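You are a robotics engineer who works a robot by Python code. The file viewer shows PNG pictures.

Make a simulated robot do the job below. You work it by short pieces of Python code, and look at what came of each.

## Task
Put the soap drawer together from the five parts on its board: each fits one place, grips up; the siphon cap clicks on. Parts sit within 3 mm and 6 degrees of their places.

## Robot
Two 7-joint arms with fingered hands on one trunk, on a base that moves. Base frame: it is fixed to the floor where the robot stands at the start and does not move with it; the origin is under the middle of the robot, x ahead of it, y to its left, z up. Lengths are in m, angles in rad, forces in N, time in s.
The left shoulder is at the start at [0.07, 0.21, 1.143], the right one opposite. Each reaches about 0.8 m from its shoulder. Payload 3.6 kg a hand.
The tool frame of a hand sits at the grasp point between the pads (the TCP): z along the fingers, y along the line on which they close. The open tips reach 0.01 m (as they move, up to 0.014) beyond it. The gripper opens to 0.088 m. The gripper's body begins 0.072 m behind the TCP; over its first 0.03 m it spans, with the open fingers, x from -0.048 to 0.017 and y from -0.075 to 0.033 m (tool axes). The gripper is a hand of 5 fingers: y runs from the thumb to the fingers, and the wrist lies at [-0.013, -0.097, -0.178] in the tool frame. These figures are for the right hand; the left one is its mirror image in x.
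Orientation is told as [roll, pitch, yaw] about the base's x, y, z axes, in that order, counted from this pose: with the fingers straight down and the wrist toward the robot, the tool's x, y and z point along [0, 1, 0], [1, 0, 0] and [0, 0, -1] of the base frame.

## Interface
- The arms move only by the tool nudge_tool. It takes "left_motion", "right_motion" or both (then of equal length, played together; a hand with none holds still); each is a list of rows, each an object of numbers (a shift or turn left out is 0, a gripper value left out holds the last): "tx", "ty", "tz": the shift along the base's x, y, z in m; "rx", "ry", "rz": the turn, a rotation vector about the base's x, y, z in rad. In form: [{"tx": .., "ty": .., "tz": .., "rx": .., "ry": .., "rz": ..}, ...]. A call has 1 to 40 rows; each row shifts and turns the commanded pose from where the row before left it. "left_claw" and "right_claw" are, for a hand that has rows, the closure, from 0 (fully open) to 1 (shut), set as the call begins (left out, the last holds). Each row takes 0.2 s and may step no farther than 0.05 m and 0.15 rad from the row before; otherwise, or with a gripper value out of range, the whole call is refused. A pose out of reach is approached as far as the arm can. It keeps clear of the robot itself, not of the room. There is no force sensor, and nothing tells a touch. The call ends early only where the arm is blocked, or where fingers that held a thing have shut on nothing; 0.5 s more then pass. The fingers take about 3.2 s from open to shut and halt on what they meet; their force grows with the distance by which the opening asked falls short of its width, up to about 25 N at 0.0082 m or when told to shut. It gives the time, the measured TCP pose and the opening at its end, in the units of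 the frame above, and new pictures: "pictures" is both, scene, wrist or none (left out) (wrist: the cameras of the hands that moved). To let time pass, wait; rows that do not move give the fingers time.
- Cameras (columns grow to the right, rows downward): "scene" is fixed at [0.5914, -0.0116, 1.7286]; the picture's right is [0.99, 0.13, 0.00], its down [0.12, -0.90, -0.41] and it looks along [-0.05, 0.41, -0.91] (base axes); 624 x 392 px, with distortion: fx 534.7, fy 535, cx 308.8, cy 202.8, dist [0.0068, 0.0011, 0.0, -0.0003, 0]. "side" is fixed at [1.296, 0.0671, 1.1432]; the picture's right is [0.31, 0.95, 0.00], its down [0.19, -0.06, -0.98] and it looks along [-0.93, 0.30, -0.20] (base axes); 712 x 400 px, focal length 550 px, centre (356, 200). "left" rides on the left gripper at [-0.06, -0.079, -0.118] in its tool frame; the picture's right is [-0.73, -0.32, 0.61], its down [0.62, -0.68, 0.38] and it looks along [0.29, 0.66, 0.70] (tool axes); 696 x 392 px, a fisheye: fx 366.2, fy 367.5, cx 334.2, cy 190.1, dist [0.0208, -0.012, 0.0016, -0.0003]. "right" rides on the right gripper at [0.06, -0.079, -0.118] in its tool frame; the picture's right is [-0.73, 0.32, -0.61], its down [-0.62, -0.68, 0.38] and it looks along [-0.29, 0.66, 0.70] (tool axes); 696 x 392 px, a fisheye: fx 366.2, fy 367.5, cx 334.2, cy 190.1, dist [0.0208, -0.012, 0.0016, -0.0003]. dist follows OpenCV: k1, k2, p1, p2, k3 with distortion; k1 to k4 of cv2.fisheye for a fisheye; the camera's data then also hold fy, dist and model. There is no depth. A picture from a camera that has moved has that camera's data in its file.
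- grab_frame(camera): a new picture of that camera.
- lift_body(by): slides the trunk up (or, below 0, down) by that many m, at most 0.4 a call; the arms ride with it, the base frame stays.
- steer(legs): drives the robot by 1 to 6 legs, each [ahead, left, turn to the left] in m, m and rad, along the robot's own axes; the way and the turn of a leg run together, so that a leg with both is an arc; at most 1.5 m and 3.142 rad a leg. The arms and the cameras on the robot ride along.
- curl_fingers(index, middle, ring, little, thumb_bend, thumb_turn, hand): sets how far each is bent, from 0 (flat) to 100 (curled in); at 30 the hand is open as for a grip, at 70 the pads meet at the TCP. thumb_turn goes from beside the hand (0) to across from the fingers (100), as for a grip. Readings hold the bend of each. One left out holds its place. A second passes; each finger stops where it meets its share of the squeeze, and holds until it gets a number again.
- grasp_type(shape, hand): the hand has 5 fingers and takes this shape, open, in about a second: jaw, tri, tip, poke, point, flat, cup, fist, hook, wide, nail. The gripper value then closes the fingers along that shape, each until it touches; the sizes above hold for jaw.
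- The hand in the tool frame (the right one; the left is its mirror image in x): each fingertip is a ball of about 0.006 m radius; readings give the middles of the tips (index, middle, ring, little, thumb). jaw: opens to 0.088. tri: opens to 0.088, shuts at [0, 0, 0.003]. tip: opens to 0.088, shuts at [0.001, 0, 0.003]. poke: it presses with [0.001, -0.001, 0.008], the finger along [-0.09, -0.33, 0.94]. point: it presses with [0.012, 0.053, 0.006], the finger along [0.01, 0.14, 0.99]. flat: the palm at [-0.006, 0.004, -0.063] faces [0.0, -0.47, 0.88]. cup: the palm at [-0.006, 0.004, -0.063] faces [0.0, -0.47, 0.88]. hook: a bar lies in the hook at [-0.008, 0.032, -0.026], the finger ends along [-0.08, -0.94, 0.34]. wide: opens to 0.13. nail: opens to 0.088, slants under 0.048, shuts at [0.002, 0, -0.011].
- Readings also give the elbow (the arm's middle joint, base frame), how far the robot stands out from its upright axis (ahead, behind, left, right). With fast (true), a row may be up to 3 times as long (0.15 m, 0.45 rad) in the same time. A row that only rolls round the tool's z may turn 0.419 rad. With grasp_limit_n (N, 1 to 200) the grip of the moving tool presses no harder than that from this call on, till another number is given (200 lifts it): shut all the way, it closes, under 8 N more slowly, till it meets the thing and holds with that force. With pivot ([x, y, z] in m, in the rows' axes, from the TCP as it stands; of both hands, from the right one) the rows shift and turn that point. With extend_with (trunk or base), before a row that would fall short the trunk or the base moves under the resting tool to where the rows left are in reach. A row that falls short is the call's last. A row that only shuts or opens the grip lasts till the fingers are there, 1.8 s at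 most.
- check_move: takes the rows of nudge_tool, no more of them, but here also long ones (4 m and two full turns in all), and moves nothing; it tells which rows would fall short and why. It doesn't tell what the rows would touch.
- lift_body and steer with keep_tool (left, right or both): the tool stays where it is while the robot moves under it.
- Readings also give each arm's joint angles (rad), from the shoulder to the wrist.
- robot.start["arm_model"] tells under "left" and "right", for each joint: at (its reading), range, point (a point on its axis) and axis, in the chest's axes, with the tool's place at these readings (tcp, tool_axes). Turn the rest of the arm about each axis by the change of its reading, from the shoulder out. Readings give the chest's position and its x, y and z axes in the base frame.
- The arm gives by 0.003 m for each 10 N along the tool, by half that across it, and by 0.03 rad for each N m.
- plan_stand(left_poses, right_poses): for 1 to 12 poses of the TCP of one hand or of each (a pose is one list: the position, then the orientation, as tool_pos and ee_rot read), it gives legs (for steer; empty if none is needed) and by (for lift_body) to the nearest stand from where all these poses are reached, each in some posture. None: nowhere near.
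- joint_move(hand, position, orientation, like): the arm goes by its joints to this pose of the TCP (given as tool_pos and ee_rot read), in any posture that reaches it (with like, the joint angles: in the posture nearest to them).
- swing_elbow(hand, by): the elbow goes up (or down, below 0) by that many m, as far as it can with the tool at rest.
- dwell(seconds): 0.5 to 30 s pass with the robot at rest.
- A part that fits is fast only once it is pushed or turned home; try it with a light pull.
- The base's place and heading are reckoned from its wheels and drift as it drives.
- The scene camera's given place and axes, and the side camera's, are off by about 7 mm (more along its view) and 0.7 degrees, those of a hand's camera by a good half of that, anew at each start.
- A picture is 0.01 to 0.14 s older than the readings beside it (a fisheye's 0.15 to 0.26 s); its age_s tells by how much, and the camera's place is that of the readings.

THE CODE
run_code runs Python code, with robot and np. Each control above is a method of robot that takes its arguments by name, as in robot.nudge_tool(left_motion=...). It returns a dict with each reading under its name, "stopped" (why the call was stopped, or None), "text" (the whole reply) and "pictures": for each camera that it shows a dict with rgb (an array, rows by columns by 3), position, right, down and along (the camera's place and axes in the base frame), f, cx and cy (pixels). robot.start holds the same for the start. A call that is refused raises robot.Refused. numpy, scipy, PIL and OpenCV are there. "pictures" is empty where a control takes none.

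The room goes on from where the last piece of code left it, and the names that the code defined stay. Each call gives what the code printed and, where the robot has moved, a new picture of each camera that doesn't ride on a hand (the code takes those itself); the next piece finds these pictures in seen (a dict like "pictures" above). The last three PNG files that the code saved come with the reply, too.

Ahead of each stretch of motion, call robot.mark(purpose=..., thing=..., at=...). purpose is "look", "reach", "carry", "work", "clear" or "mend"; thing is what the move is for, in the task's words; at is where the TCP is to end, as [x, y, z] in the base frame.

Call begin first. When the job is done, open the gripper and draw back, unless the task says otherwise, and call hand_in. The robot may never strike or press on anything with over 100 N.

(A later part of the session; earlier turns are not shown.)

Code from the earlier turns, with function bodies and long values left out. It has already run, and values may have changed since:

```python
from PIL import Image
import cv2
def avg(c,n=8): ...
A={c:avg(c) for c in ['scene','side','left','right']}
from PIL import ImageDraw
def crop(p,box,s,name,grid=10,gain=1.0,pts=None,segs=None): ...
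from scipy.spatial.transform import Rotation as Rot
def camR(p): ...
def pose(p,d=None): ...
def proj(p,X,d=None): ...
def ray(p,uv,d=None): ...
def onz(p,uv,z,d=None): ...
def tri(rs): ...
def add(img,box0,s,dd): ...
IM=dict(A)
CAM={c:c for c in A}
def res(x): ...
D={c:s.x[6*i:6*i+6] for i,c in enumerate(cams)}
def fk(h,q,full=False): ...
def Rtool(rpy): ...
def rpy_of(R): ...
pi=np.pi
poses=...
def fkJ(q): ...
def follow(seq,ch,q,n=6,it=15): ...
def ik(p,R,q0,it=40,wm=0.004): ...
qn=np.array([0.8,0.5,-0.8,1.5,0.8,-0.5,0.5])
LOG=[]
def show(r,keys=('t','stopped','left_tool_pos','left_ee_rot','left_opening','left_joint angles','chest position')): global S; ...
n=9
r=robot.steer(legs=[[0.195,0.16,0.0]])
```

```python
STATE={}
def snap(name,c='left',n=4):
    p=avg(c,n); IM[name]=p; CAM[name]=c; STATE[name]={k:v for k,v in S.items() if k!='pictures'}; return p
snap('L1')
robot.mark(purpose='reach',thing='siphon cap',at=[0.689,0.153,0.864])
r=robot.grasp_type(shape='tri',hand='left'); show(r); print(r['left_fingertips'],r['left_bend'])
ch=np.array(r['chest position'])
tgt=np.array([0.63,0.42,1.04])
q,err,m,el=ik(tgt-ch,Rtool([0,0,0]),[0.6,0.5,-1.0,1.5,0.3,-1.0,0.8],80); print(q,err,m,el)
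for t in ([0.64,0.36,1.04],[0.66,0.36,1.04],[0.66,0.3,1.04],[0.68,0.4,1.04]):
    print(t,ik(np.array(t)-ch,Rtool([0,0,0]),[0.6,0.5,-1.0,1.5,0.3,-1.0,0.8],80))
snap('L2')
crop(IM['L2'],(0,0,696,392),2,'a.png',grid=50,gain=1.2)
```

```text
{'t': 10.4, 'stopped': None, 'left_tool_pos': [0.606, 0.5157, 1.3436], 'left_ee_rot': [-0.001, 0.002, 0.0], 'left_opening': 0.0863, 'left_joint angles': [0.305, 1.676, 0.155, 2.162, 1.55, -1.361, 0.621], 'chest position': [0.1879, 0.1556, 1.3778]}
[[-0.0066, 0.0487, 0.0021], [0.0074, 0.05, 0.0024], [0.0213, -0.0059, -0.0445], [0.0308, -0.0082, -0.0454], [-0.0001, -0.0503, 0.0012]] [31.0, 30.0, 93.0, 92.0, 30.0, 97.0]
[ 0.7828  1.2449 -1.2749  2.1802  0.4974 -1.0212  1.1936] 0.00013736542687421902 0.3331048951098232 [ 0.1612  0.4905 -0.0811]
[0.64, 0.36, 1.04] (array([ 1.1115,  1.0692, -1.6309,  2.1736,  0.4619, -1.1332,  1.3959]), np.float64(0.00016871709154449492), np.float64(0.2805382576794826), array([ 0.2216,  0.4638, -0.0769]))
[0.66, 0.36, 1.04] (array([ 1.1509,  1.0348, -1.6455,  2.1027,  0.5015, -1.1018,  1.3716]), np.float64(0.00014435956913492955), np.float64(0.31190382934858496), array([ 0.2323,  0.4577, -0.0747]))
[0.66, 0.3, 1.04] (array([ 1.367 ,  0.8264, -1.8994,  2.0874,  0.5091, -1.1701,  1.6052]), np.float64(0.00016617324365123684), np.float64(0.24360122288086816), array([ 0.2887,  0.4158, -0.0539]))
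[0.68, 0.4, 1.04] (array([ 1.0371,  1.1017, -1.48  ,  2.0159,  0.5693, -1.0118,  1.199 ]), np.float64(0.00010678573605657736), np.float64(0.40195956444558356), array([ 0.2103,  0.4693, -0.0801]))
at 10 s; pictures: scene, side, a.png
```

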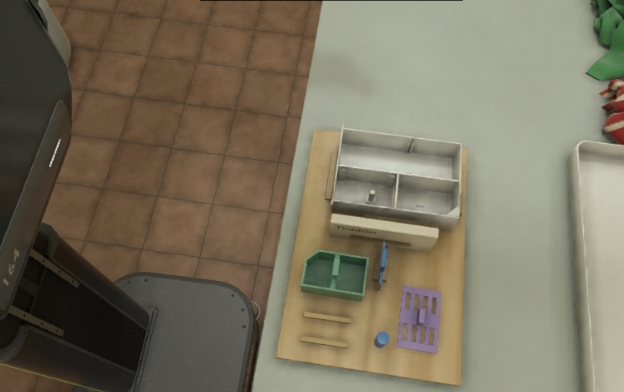

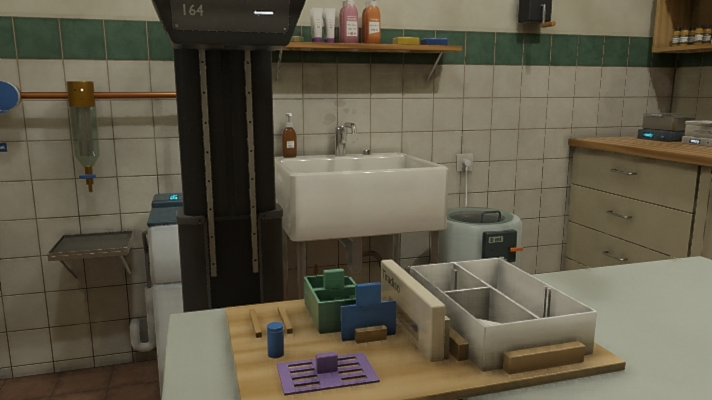

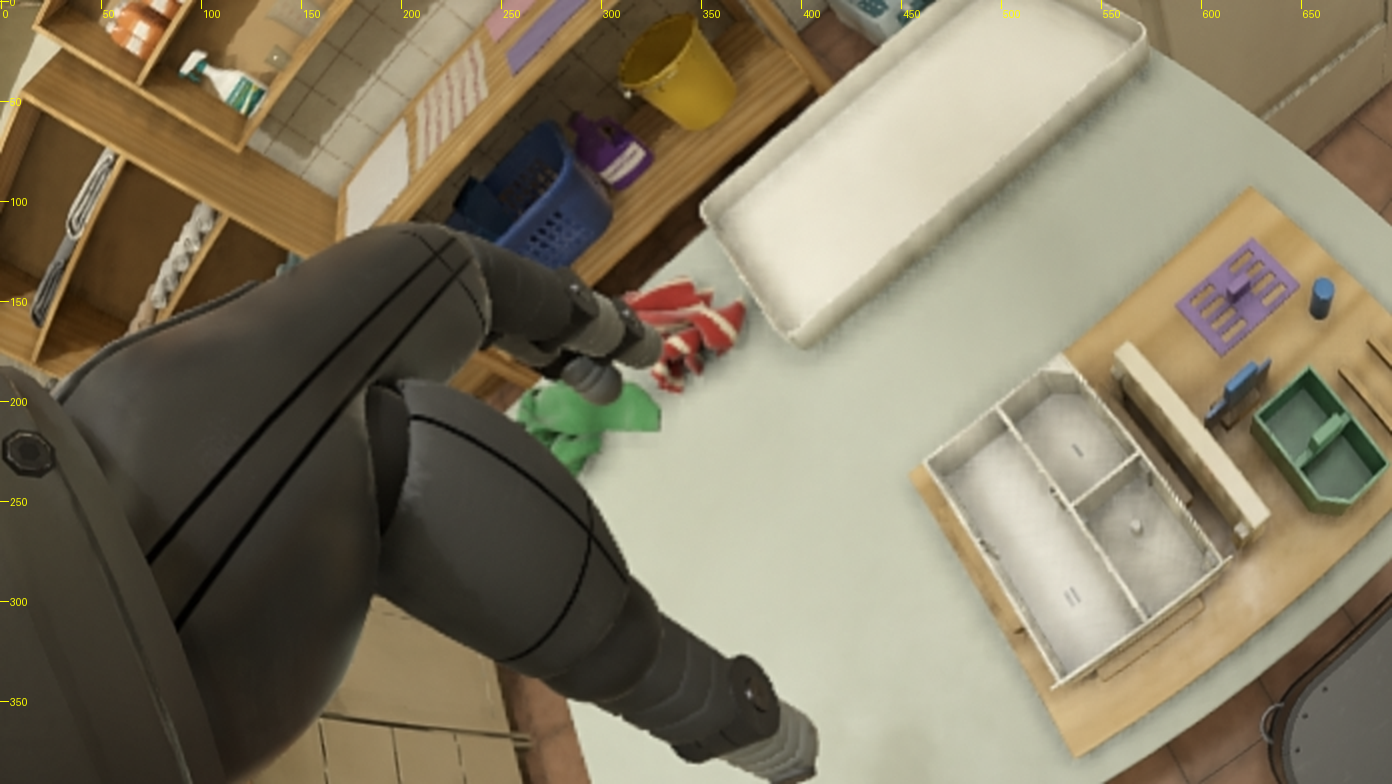

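```python
tgt=np.array([0.63,0.47,1.03])
q,err,m,el=ik(tgt-ch,Rtool([0,0,0]),[0.6,0.5,-1.0,1.5,0.3,-1.0,0.8],80); print(q,err,m)
r=robot.joint_move(hand='left',position=tgt.tolist(),orientation=[0,0,0],like=q.tolist()); show(r)
snap('L3')
crop(IM['L3'],(250,0,696,392),3,'a.png',grid=20,gain=1.1)
```

```text
[ 0.5407  1.3313 -1.0376  2.1049  0.5538 -0.8739  1.0623] 9.568075899690679e-05 0.40841911310781276
{'t': 13.2, 'stopped': None, 'left_tool_pos': [0.6301, 0.4691, 1.0297], 'left_ee_rot': [-0.003, 0.0, -0.002], 'left_opening': 0.0863, 'left_joint angles': [0.515, 1.335, -1.009, 2.117, 0.55, -0.878, 1.063], 'chest position': [0.1879, 0.1553, 1.3774]}
at 13 s; pictures: scene, side, a.png
```

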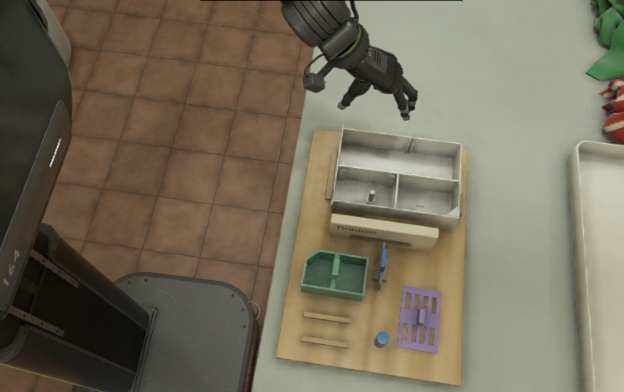

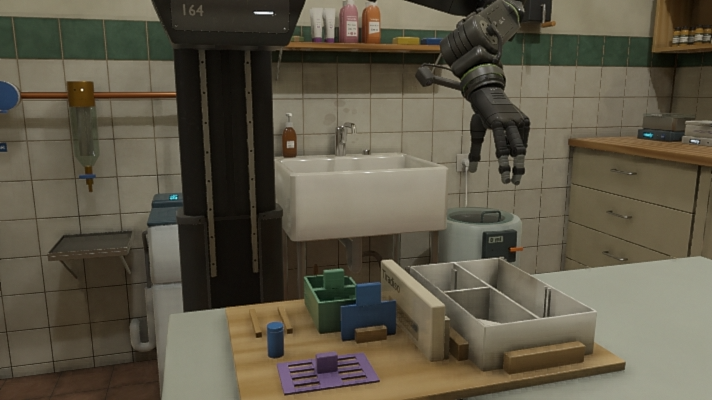

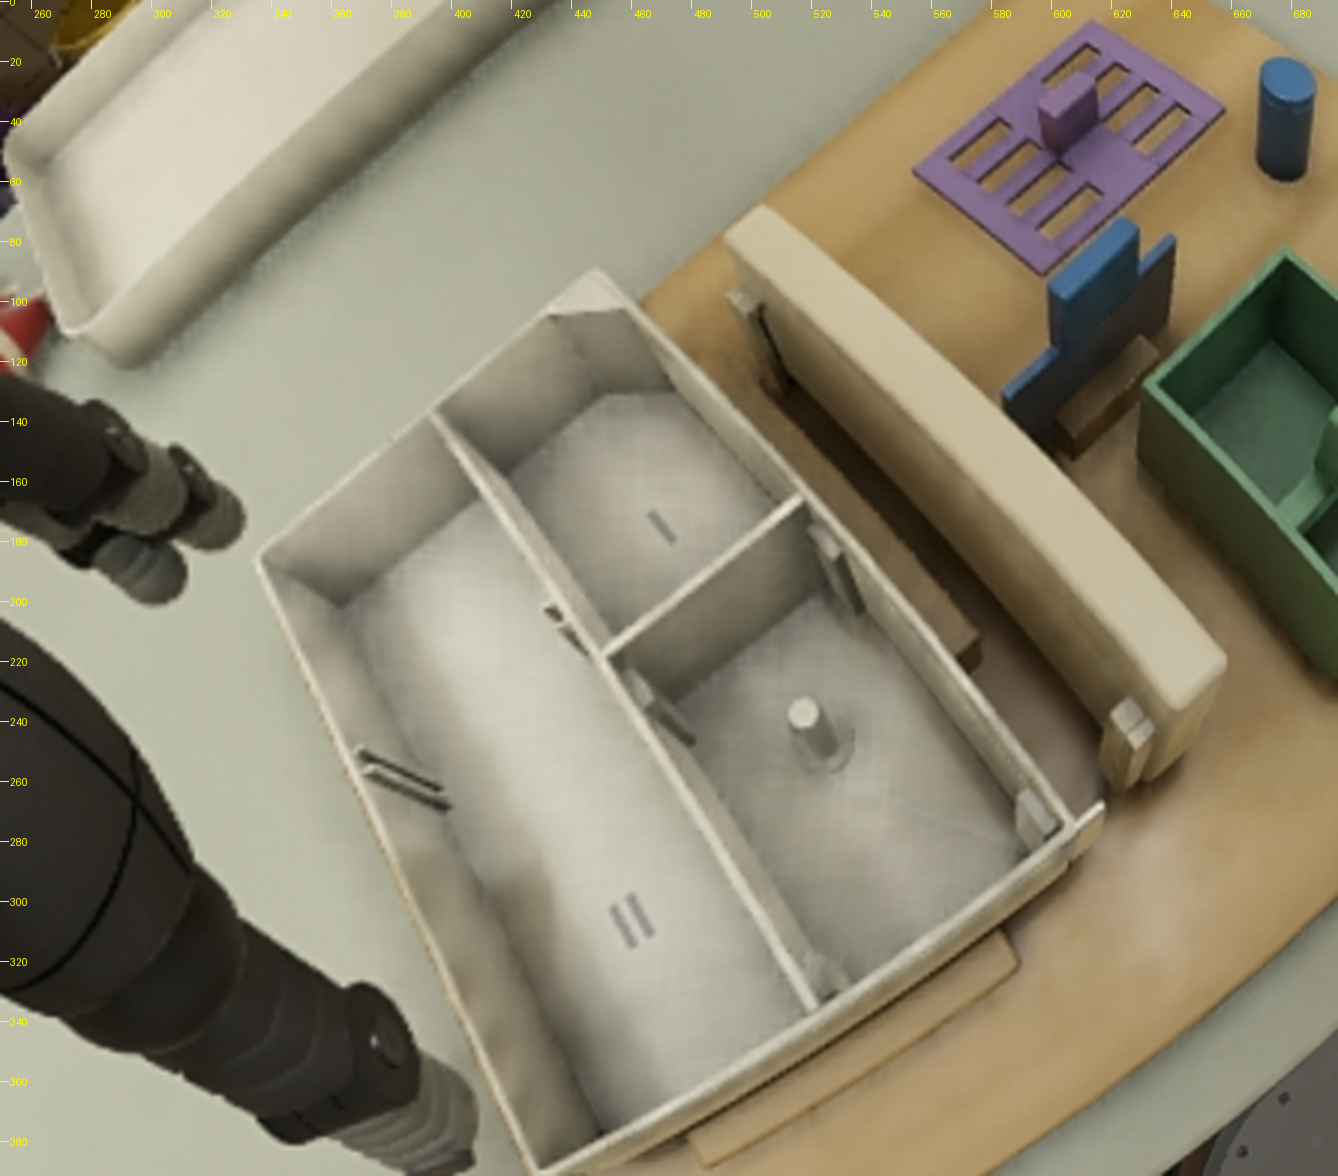

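```python
def sheet(ims,name,cols=2):
    w=max(i.width for i in ims); h=max(i.height for i in ims); rows=-(-len(ims)//cols)
    o=Image.new('RGB',(w*cols,h*rows))
    for k,i in enumerate(ims): o.paste(i,((k%cols)*w,(k//cols)*h))
    o.save(name)
p=IM['L3']
sheet([crop(p,(480,62,540,142),9,None,gain=1.3),crop(p,(595,205,665,295),8,None,gain=1.2)],'a.png')
sheet([crop(p,(355,235,410,285),12,None),crop(p,(420,190,490,255),9,None),crop(p,(500,155,560,215),10,None),crop(p,(495,220,555,270),11,None)],'b.png')
snap('side3','side'); snap('scene3','scene')
sheet([crop(IM['side3'],(440,70,550,195),6,None,gain=2),crop(IM['scene3'],(320,30,430,130),6,None,gain=1.5)],'c.png')
```

```text
at 13 s; pictures: a.png, b.png, c.png
```

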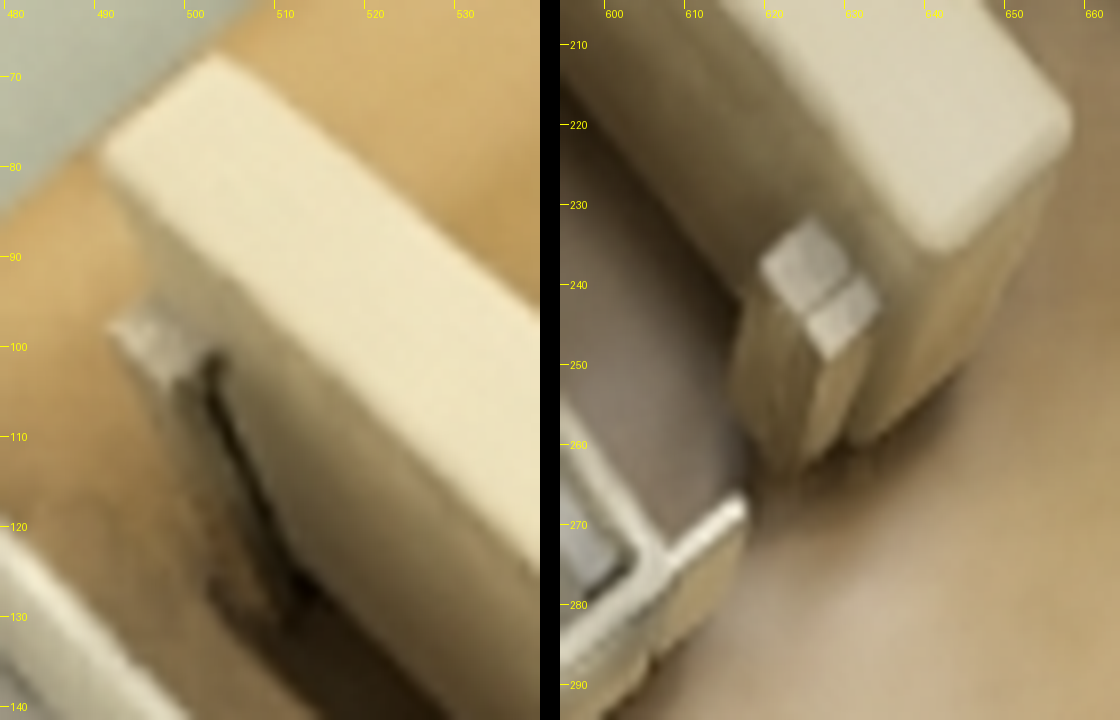

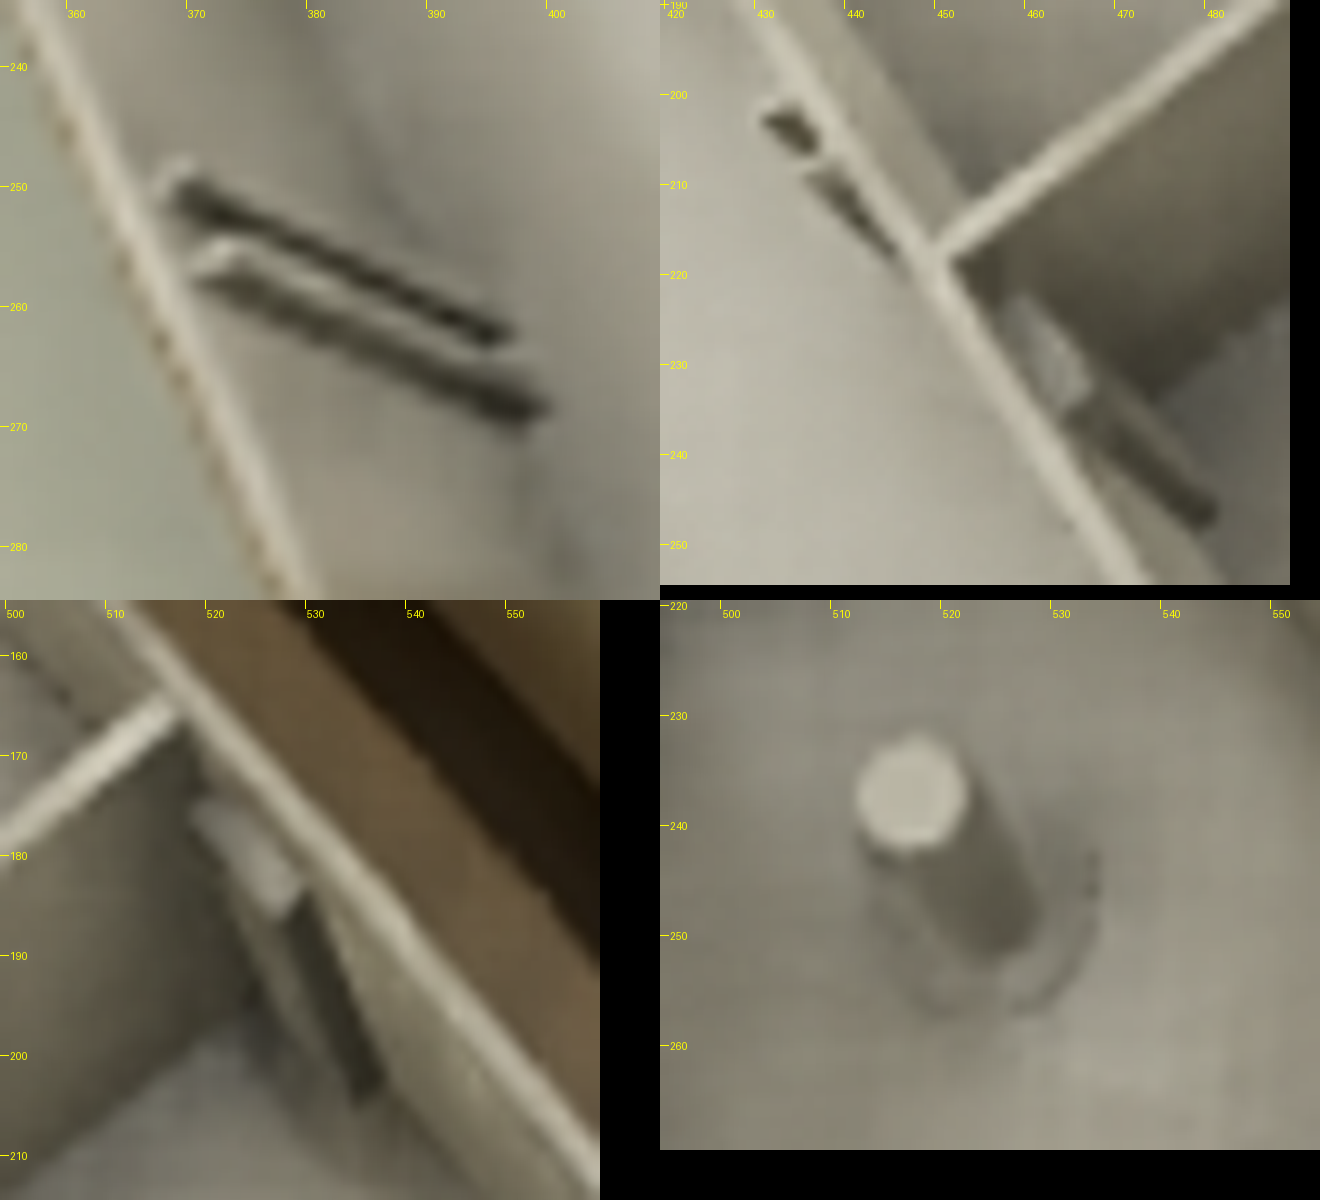

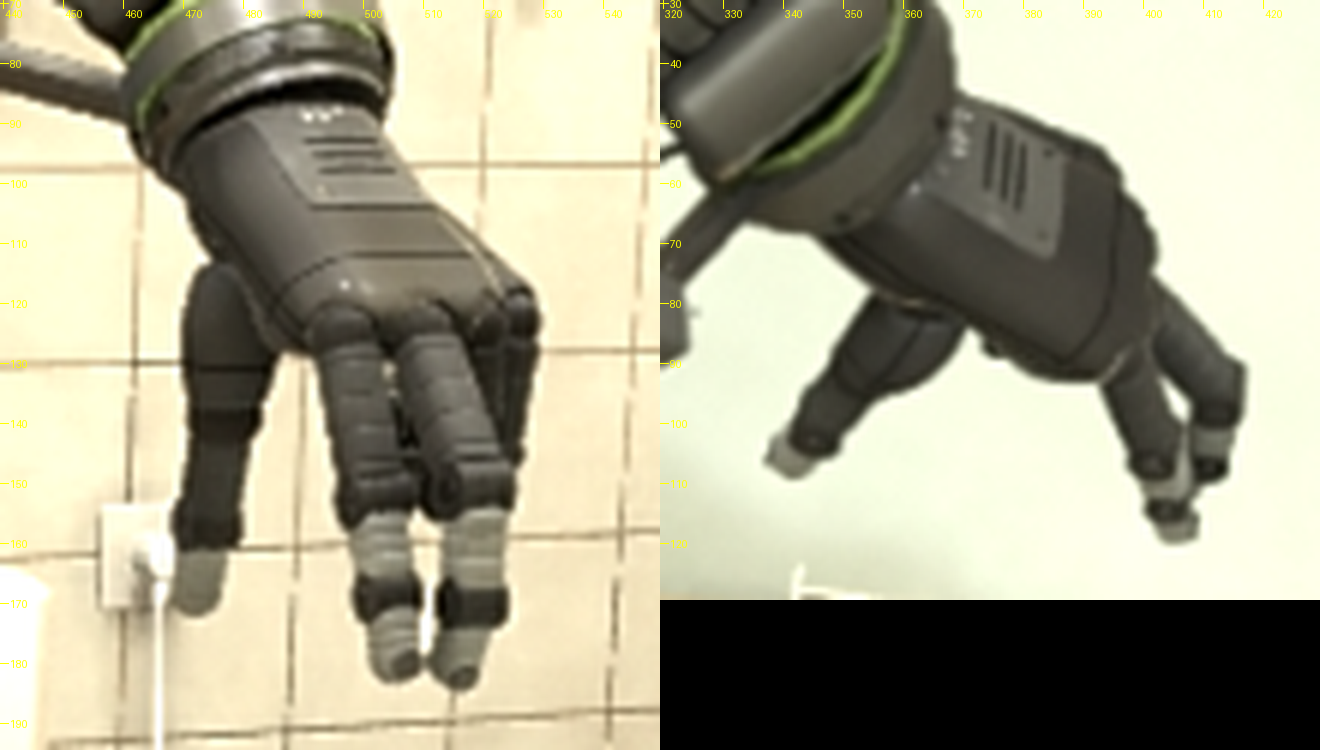

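```python
from scipy.ndimage import map_coordinates, gaussian_filter
def rect(x0,x1,y0,y1): return [(x0,y0),(x1,y0),(x1,y1),(x0,y1)]
def loop(poly,z): return [((*poly[i],z),(*poly[(i+1)%len(poly)],z)) for i in range(len(poly))]
def verts(poly,z0,z1): return [((*q,z0),(*q,z1)) for q in poly]
def circ(x,y,r,n=16): return [(x+r*np.cos(a),y+r*np.sin(a)) for a in np.arange(n)*2*pi/n]
def sil(x,y,r,z0,z1,c):
    d=np.array([c[0]-x,c[1]-y]); L=np.linalg.norm(d); a=np.arctan2(d[1],d[0]); b=np.arccos(min(1,r/L))
    return [((x+r*np.cos(a+s*b),y+r*np.sin(a+s*b),z0),(x+r*np.cos(a+s*b),y+r*np.sin(a+s*b),z1)) for s in (1,-1)]
# all dims in mm
G=dict(dL=218,dW=149,dH=55,dt=2,dym=-4.5,dxc=109,dfl=8,dzf=2,dpx=68,dpy=-39,dpr=4,dpz=38,dxs=129,dgap=4.4,drw=2,drd=3.5,drz=52,dlz=48,dld=4,dll=10,dch=18,
 bL=300,bW=440,cR=9,cH=39,gL=104,gW=66,gT=3,gtw=8,gtl=22,gth=25,tL=104,tW=66,tH=45,tt=2,tch=19,ttw=8,ttl=26,tth=69,
 vW=73,vH=47.5,vT=3,vtw=7,vtl=30,vth=73,pL=180,pT=16,pH=70,pco=86.5,pci=76.5,pcd=7,pch=53)
def m_drawer(g,c):
    L,W,H,t,ym,xc,fl,zf=[g[k] for k in 'dL dW dH dt dym dxc dfl dzf'.split()]; w=W/2; ch=g['dch']
    b1=rect(t,L-t,ym+t/2,w-t); b2=rect(t,xc-t/2,-w+t,ym-t/2)
    b3=[(xc+t/2,-w+t),(L-t-ch,-w+t),(L-t,-w+t+ch),(L-t,ym-t/2),(xc+t/2,ym-t/2)]
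    out=[(0,-w-fl),(t,-w-fl),(t,-w),(L,-w),(L,w),(t,w),(t,w+fl),(0,w+fl)]
    E=loop(b1,H)+loop(b2,H)+loop(b3,H)+loop(out,H)+loop(circ(g['dpx'],g['dpy'],g['dpr']/np.cos(pi/16)),g['dpz'])+verts([out[i] for i in (0,3,4,7)],8,H)
    So=[(rect(0,t,-w-fl,w+fl),0,H),(rect(L-t,L,-w,w),0,H),(rect(0,L,-w,-w+t),0,H),(rect(0,L,w-t,w),0,H),(rect(0,L,ym-t/2,ym+t/2),0,H),(rect(xc-t/2,xc+t/2,-w,ym),0,H),([(L-t-ch,-w+t),(L-t,-w+t),(L-t,-w+t+ch)],0,H)]
    X=loop(b1,zf)+loop(b2,zf)+loop(b3,zf)+sil(g['dpx'],g['dpy'],g['dpr'],zf,g['dpz'],c)
    for s in (1,-1):
        xa,xb=sorted([g['dxs']+s*g['dgap']/2,g['dxs']+s*(g['dgap']/2+g['drw'])])
        for ya,yb in ((w-t-g['drd'],w-t),(ym+t/2,ym+t/2+g['drd'])):
            X+=loop(rect(xa,xb,ya,yb),g['drz'])+verts(rect(xa,xb,ya,yb),zf,g['drz'])
    return E,So,X
def m_board(g,c):
    return loop(rect(-g['bL']/2,g['bL']/2,-g['bW']/2,g['bW']/2),0),[],[]
def m_cap(g,c):
    r=g['cR']; po=circ(0,0,r/np.cos(pi/24),24)
    return loop(po,g['cH'])+loop(po,0)+sil(0,0,r,1,g['cH']-1,c),[(circ(0,0,r-.05,24),0,g['cH'])],[]
def tab(w,l,z0,z1):
    po=rect(-w/2,w/2,-l/2,l/2); return loop(po,z1)+verts(po,z0,z1),[(po,z0,z1)]
def m_grate(g,c):
    po=rect(-g['gW']/2,g['gW']/2,-g['gL']/2,g['gL']/2); e,s=tab(g['gtw'],g['gtl'],g['gT'],g['gth'])
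    return loop(po,g['gT'])+loop(po,0)+e,[(po,0,g['gT'])]+s,[]
def m_tub(g,c):
    def pl(i):
        a,b,k=g['tL']/2-i,g['tW']/2-i,g['tch']-i*0.586
        return [(-a,-b),(a,-b),(a,b),(-a+k,b),(-a,b-k)]
    o,i=pl(0),pl(g['tt']); e,s=tab(g['ttw'],g['ttl'],g['tH'],g['tth'])
    So=[([o[k],o[(k+1)%5],i[(k+1)%5],i[k]],0,g['tH']) for k in range(5)]+[(o,0,2)]
    return loop(o,g['tH'])+loop(i,g['tH'])+loop(o,0)+verts(o,0,g['tH'])+e,So+s,[]
def m_div(g,c):
    po=rect(-g['vT']/2,g['vT']/2,-g['vW']/2,g['vW']/2); e,s=tab(g['vtw'],g['vtl'],g['vH']-.1,g['vth'])
    return loop(po,g['vH'])+loop(po,0)+verts(po,0,g['vH'])+e,[(po,0,g['vH'])]+s,[]
def m_panel(g,c):  # local: back face at x=0, body at x<0, like the drawer frame
    po=rect(-g['pT'],0,-g['pL']/2,g['pL']/2); E=loop(po,g['pH'])+verts(po,0,g['pH'])+loop(po,0); So=[(po,0,g['pH'])]; X=[]
    for s in (1,-1):
        ya,yb=sorted([s*g['pco'],s*g['pci']]); q=rect(0,g['pcd'],ya,yb)
        E+=loop(q,g['pch']); X+=verts(q,0,g['pch'])+loop(q,0); So.append((q,0,g['pch']))
    return E,So,X
MOD=dict(drawer=m_drawer,board=m_board,cap=m_cap,grate=m_grate,tub=m_tub,div=m_div,panel=m_panel)
def T_of(v): return Rot.from_euler('xyz',v[3:6]).as_matrix(),np.array(v[:3],float)
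def planes(so):
    po,z0,z1=so; po=np.array(po); e=np.roll(po,-1,0)-po; n=np.c_[e[:,1],-e[:,0]]; n/=np.linalg.norm(n,axis=1)[:,None]
    N=np.vstack([np.c_[n,np.zeros(len(n))],[0,0,1],[0,0,-1]]); d=np.r_[(n*po).sum(1),z1,-z0]; return N,d-0.02
def occluded(c,X,so):
    N,d=planes(so); a=d-N@c; b=(X-c)@N.T
    with np.errstate(divide='ignore',invalid='ignore'): t=a/b
    t0=np.max(np.where(b<0,t,0),1); t1=np.min(np.where(b>0,t,1),1); return np.minimum(t1,1)>np.maximum(t0,0)
def samples(p,d,objs,g,step=3,extra=False,only=None):
    R,c=pose(p,d); out=[]; MM={}
    for n,(Ro,to) in objs.items():
        cl=(c-to)@Ro*1000; MM[n]=(MOD[n](g,cl),cl)
    for n,(Ro,to) in objs.items():
        if only and n not in only: continue
        (E,So,X),cl=MM[n]; E=np.array(E+(X if extra else []),float)
        ua=proj(p,E[:,0]@Ro.T/1000+to,d); ub=proj(p,E[:,1]@Ro.T/1000+to,d)
        ks=np.clip((np.linalg.norm(ua-ub,axis=1)/step).astype(int),1,400)
        ei=np.repeat(np.arange(len(E)),ks); s=np.concatenate([(np.arange(k)+.5)/k for k in ks])
        Xl=E[ei,0]*(1-s[:,None])+E[ei,1]*s[:,None]; Xw=Xl@Ro.T/1000+to
        dv=E[ei,1]-E[ei,0]; dv=dv/np.linalg.norm(dv,axis=1)[:,None]@Ro.T*1e-4
        uv=proj(p,Xw,d); tg=proj(p,Xw+dv,d)-uv; tg/=np.linalg.norm(tg,axis=1)[:,None]+1e-12
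        h,w=p['rgb'].shape[:2]; ok=(uv[:,0]>3)&(uv[:,0]<w-4)&(uv[:,1]>3)&(uv[:,1]<h-4)&(((Xw-c)@R)[:,2]>0)
        for m,(Rm,tm) in objs.items():
            Xm=(Xw-tm)@Rm*1000
            for so in MM[m][0][1]: ok&=~occluded(MM[m][1],Xm,so)
        out.append(dict(obj=n,ei=ei[ok],s=s[ok],uv=uv[ok],tg=tg[ok]))
    return out
def search(p,uv,tg,w,thr=3.0):
    if len(uv)==0: return np.zeros(0),np.zeros(0,bool)
    nr=np.c_[-tg[:,1],tg[:,0]]; o=np.arange(-w-1,w+1.01,.25); pr=0
    if 'spl' not in p:
        from scipy.ndimage import spline_filter
        p['spl']=[spline_filter(gaussian_filter(np.asarray(p['rgb'],float)[...,k],0.4)) for k in range(3)]
    for a in (-1,0,1):
        Q=uv[:,None]+o[None,:,None]*nr[:,None]+a*tg[:,None]
        pr=pr+np.stack([map_coordinates(p['spl'][k],[Q[...,1],Q[...,0]],order=3,prefilter=False,mode='nearest') for k in range(3)],-1)/3
    gr=np.linalg.norm(np.gradient(pr,.25,axis=1),axis=2)/1.732
    pk=np.zeros_like(gr,bool); pk[:,1:-1]=(gr[:,1:-1]>=gr[:,:-2])&(gr[:,1:-1]>gr[:,2:]); pk&=(np.abs(o)<=w)[None]
    sc=np.where(pk&(gr>thr),np.sqrt(gr)*np.exp(-.5*(o/(.6*w))**2)[None],0); k=np.clip(sc.argmax(1),1,len(o)-2); i=np.arange(len(uv))
    a,b,c=gr[i,k-1],gr[i,k],gr[i,k+1]
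    return o[k]+.25*np.clip((a-c)/(2*(a-2*b+c)-1e-9),-1,1), sc.max(1)>0
def overlay(name,box,s,fn,objs=None,d=None,gain=1.1,extra=True,pts=None,grid=20,step=2.5):
    p=IM[name]; d=dcam(name) if d is None else d; objs=objs_of(name) if objs is None else objs
    im=crop(p,box,s,None,grid=grid,gain=gain,pts=pts); dr=ImageDraw.Draw(im)
    for q in samples(p,d,objs,G,step,extra):
        for u,v in q['uv']:
            x,y=(u+.5-box[0])*s,(v+.5-box[1])*s; dr.rectangle([x-1,y-1,x,y],fill=(255,0,0) if q['obj'] in('drawer','board') else (0,255,255))
    if fn: im.save(fn)
    return im
OP=dict(drawer=[0.583,0.4483,0.83,0,0,-0.0135],board=[0.675,0.3265,0.83,0,0,-0.014],cap=[0.6887,0.1552,0.83,0,0,0],grate=[0.7509,0.2022,0.83,0,0,-0.045],tub=[0.6015,0.2516,0.83,0,0,-0.033],div=[0.6775,0.276,0.83,0,0,-0.02],panel=[0.674,0.3416,0.83,0,0,pi/2-0.019])
def objs_of(name): return {n:T_of(v) for n,v in OP.items()}
def dcam(name): return D[CAM[name]]
overlay('L3',(250,0,696,392),3,'a.png')
overlay('L2',(440,80,696,392),4,'b.png')
```

```text
at 13 s; pictures: a.png, b.png
```

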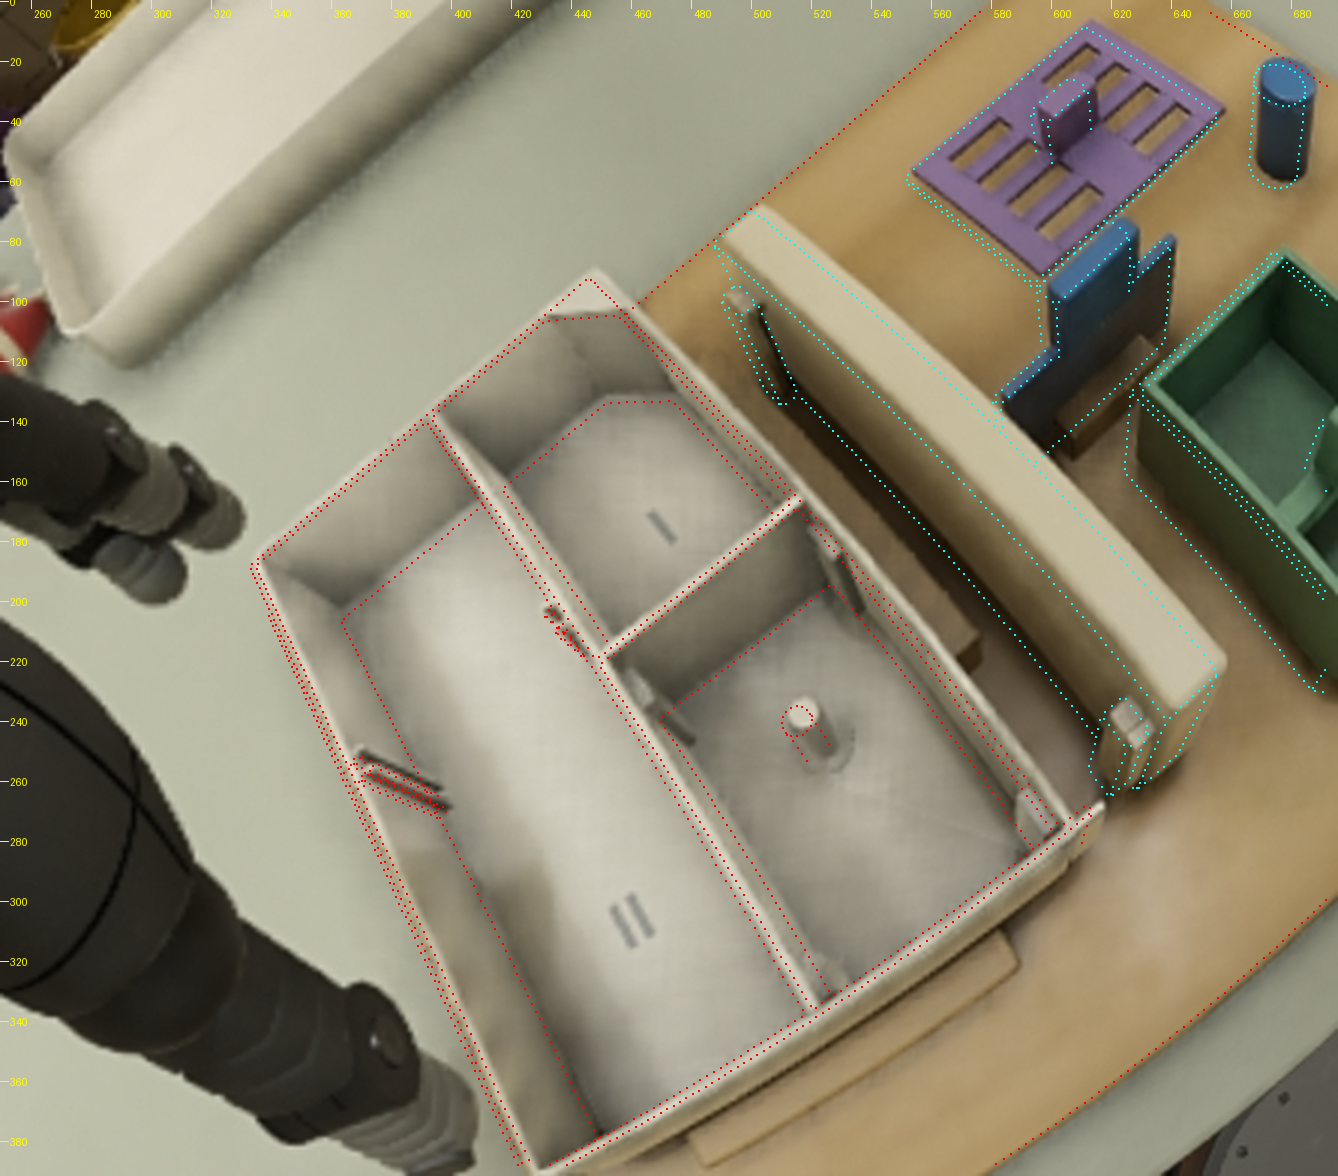

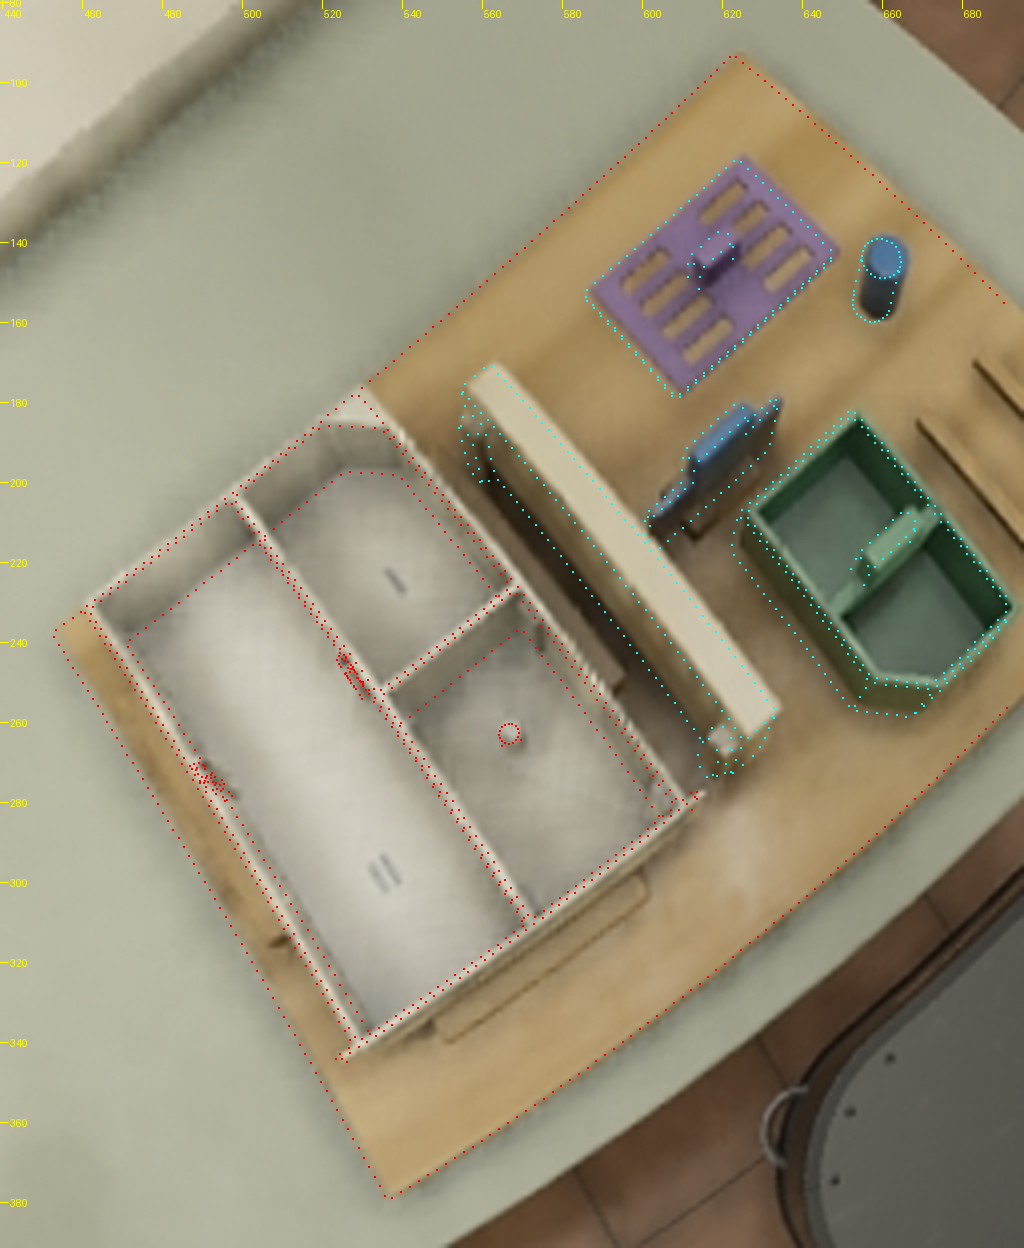

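```python
def cur(): return np.array(S['left_tool_pos']),Rtool(S['left_ee_rot'])
def rows_to(wps,v=0.04,w=0.13,start=None):
    p,R=cur() if start is None else start; rows=[]
    for wp in wps:
        q=np.array(wp[0],float); Rq=R if wp[1] is None else (wp[1] if np.ndim(wp[1])==2 else Rtool(wp[1])); vv=wp[2] if len(wp)>2 else v
        rv=Rot.from_matrix(Rq@R.T).as_rotvec(); n=int(max(1,np.ceil(np.linalg.norm(q-p)/vv),np.ceil(np.linalg.norm(rv)/w)))
        rows+=[dict(zip(('tx','ty','tz','rx','ry','rz'),map(float,np.r_[(q-p)/n,rv/n])))]*n; p,R=q,Rq
    return rows
def go(wps,v=0.04,**kw):
    r=robot.nudge_tool(left_motion=rows_to(wps,v),**kw); show(r); return r
go([([0.662,0.31,0.985],[0,0,0])],left_claw=0.55); snap('L4'); print(S['left_fingertips'])
go([([0.689,0.17,0.935],[0,0,0]),([0.689,0.154,0.91],None,0.02)]); snap('L5'); snap('side5','side'); snap('scene5','scene'); print(S['left_fingertips'])
overlay('L4',(150,0,696,392),2.5,'a.png')
overlay('L5',(150,0,696,392),2.5,'b.png')
```

```text
{'t': 14.9, 'stopped': None, 'left_tool_pos': [0.6627, 0.3102, 0.987], 'left_ee_rot': [0.001, 0.002, 0.0], 'left_opening': 0.0396, 'left_joint angles': [0.583, 0.78, -1.098, 1.984, 0.283, -1.251, 1.138], 'chest position': [0.1881, 0.1539, 1.3783]}
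[[-0.0072, 0.0258, 0.0032], [0.0075, 0.0261, 0.0025], [0.0208, -0.0057, -0.0461], [0.0298, -0.0073, -0.0522], [-0.0002, -0.0263, 0.002]]
{'t': 17.4, 'stopped': None, 'left_tool_pos': [0.6886, 0.1561, 0.9072], 'left_ee_rot': [0.004, 0.001, -0.001], 'left_opening': 0.0398, 'left_joint angles': [0.613, 0.253, -1.232, 1.461, 0.052, -1.213, 1.223], 'chest position': [0.1879, 0.1539, 1.3767]}
[[-0.0072, 0.0258, 0.0032], [0.0075, 0.0261, 0.0025], [0.0208, -0.0057, -0.0461], [0.0298, -0.0073, -0.0522], [-0.0002, -0.0263, 0.002]]
at 17 s; pictures: scene, side, a.png, b.png
```

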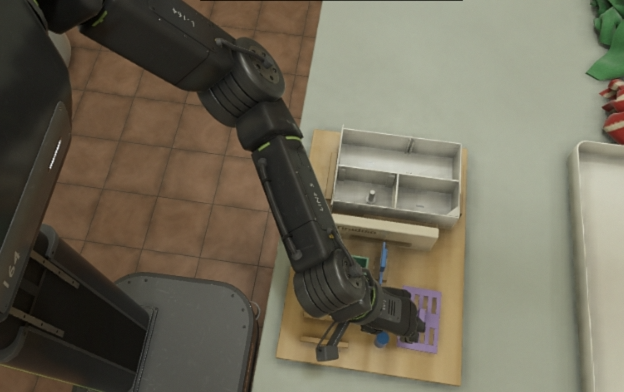

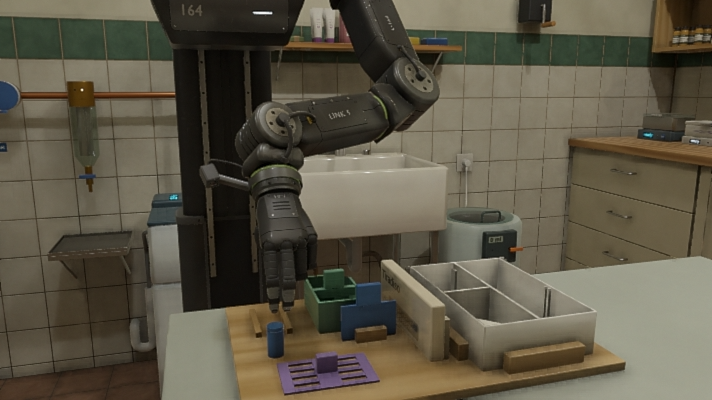

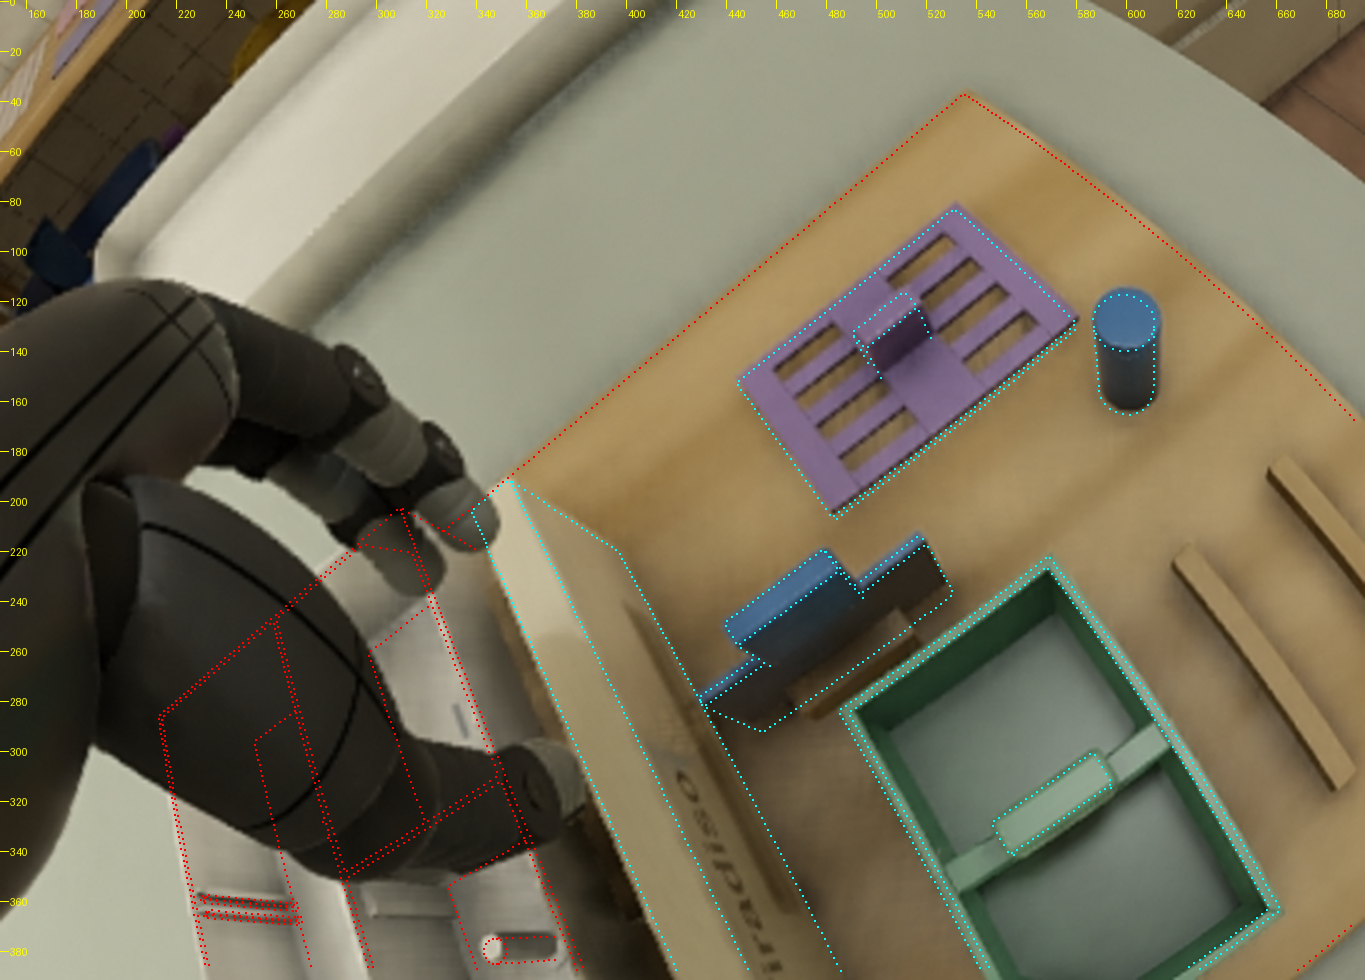

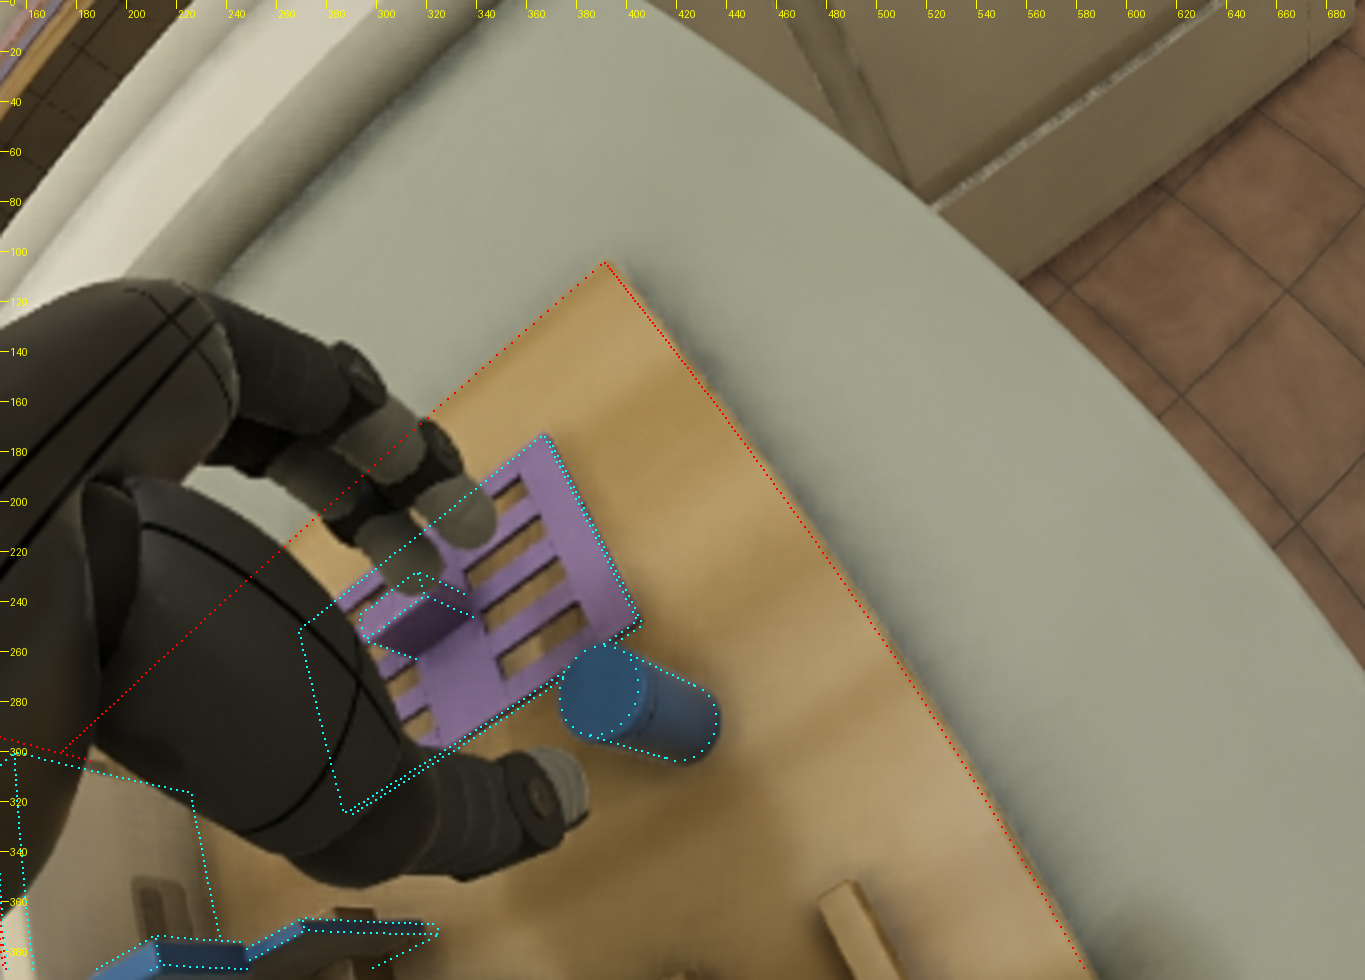

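```python
# nominal camera mount in the tool frame, from the start readings
def mount_from(p,st):
    Rt=Rtool(st['left_ee_rot']); return Rt.T@camR(p),Rt.T@(p['position']-np.array(st['left_tool_pos']))
for n,st in [('left',robot.start)]+[(k,STATE[k]) for k in ('L1','L2','L3','L4','L5')]:
    Rm,tm=mount_from(IM[n],st); print(n,tm,Rot.from_matrix(Rm).as_rotvec())
RM,TM=mount_from(IM['left'],robot.start)
def tool_of(p):
    Rt=camR(p)@RM.T; return Rt,np.array(p['position'])-Rt@TM
for k in ('L3','L4','L5'):
    Rt,pt=tool_of(IM[k]); print(k,pt,rpy_of(Rt))
for i in range(3):
    r=robot.grab_frame(camera='left'); Rt,pt=tool_of(r['pictures']['left']); print(pt,rpy_of(Rt),list(r.keys()))
def handmask(name):
    p=IM[name]; m=np.zeros(p['rgb'].shape[:2],np.uint8)
    if CAM[name]!='left': return m
    st=STATE.get(name,robot.start); Rt,pt=tool_of(p); u=proj(p,np.array(st['left_fingertips'])@Rt.T+pt,D['left'])
    I=lambda a:tuple(int(x) for x in a)
    cv2.fillPoly(m,[np.array([(0,175),(130,130),(200,105),(240,113),(297,135),(335,172),I(u[0]),I(u[1]),(285,225),(255,200),(295,250),(325,292),(330,356),(280,360),(185,305),(140,392),(0,392)])],1)
    cv2.line(m,(280,155),I(u[0]),1,36); cv2.line(m,(265,185),I(u[1]),1,36); cv2.line(m,(290,315),I(u[4]),1,54); cv2.line(m,I(u[4]+[-25,2]),I(u[4]),1,52)
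    return m
tips=[]
for k in ('L3','L5'):
    Rt,pt=tool_of(IM[k]); X=np.array(STATE[k]['left_fingertips'])[[0,1,4]]@Rt.T+pt; print(proj(IM[k],X),proj(IM[k],X,D['left']))
    tips.append(crop(IM[k],(270,130,370,250),7,None,gain=2,pts=proj(IM[k],X,D['left'])))
sheet(tips,'a.png')
Rt,pt=tool_of(IM['L5']); X=np.array(STATE['L5']['left_fingertips'])@Rt.T+pt
crop(IM['side5'],(240,240,330,365),8,'b.png',gain=2,pts=proj(IM['side5'],X,D['side']))
```

```text
left [-0.0595 -0.0784 -0.1176] [-0.6874 -0.7962 -2.3766]
L1 [-0.0592 -0.078  -0.1185] [-0.6889 -0.7964 -2.3752]
L2 [-0.059  -0.078  -0.1185] [-0.6877 -0.7968 -2.3737]
L3 [-0.0594 -0.0781 -0.1181] [-0.6891 -0.7959 -2.3761]
L4 [-0.0582 -0.0778 -0.1193] [-0.6851 -0.7961 -2.3757]
L5 [-0.0599 -0.0791 -0.1177] [-0.6893 -0.7985 -2.376 ]
L3 [0.6305 0.4694 1.0303] [-0.0018 -0.0002 -0.0017]
L4 [0.6633 0.3113 0.9886] [ 0.      0.0026 -0.0017]
L5 [0.6882 0.1558 0.9075] [ 0.0047 -0.0012 -0.0006]
[0.6882 0.1558 0.9075] [ 0.0047 -0.0012 -0.0006] ['stopped', 'text', 'taken', 'pictures']
[0.6882 0.1558 0.9075] [ 0.0047 -0.0012 -0.0006] ['stopped', 'text', 'taken', 'pictures']
[0.6882 0.1558 0.9075] [ 0.0047 -0.0012 -0.0006] ['stopped', 'text', 'taken', 'pictures']
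[[320.7796 174.2071]
 [300.873  190.2166]
 [390.565  370.1086]] [[320.7476 173.1398]
 [300.6985 189.3716]
 [392.3729 370.9768]]
[[338.1066 207.1441]
 [314.2054 225.2047]
 [367.5053 313.9693]] [[338.4254 206.3234]
 [314.3355 224.6456]
 [368.7344 314.2521]]
at 17 s; pictures: a.png, b.png
```

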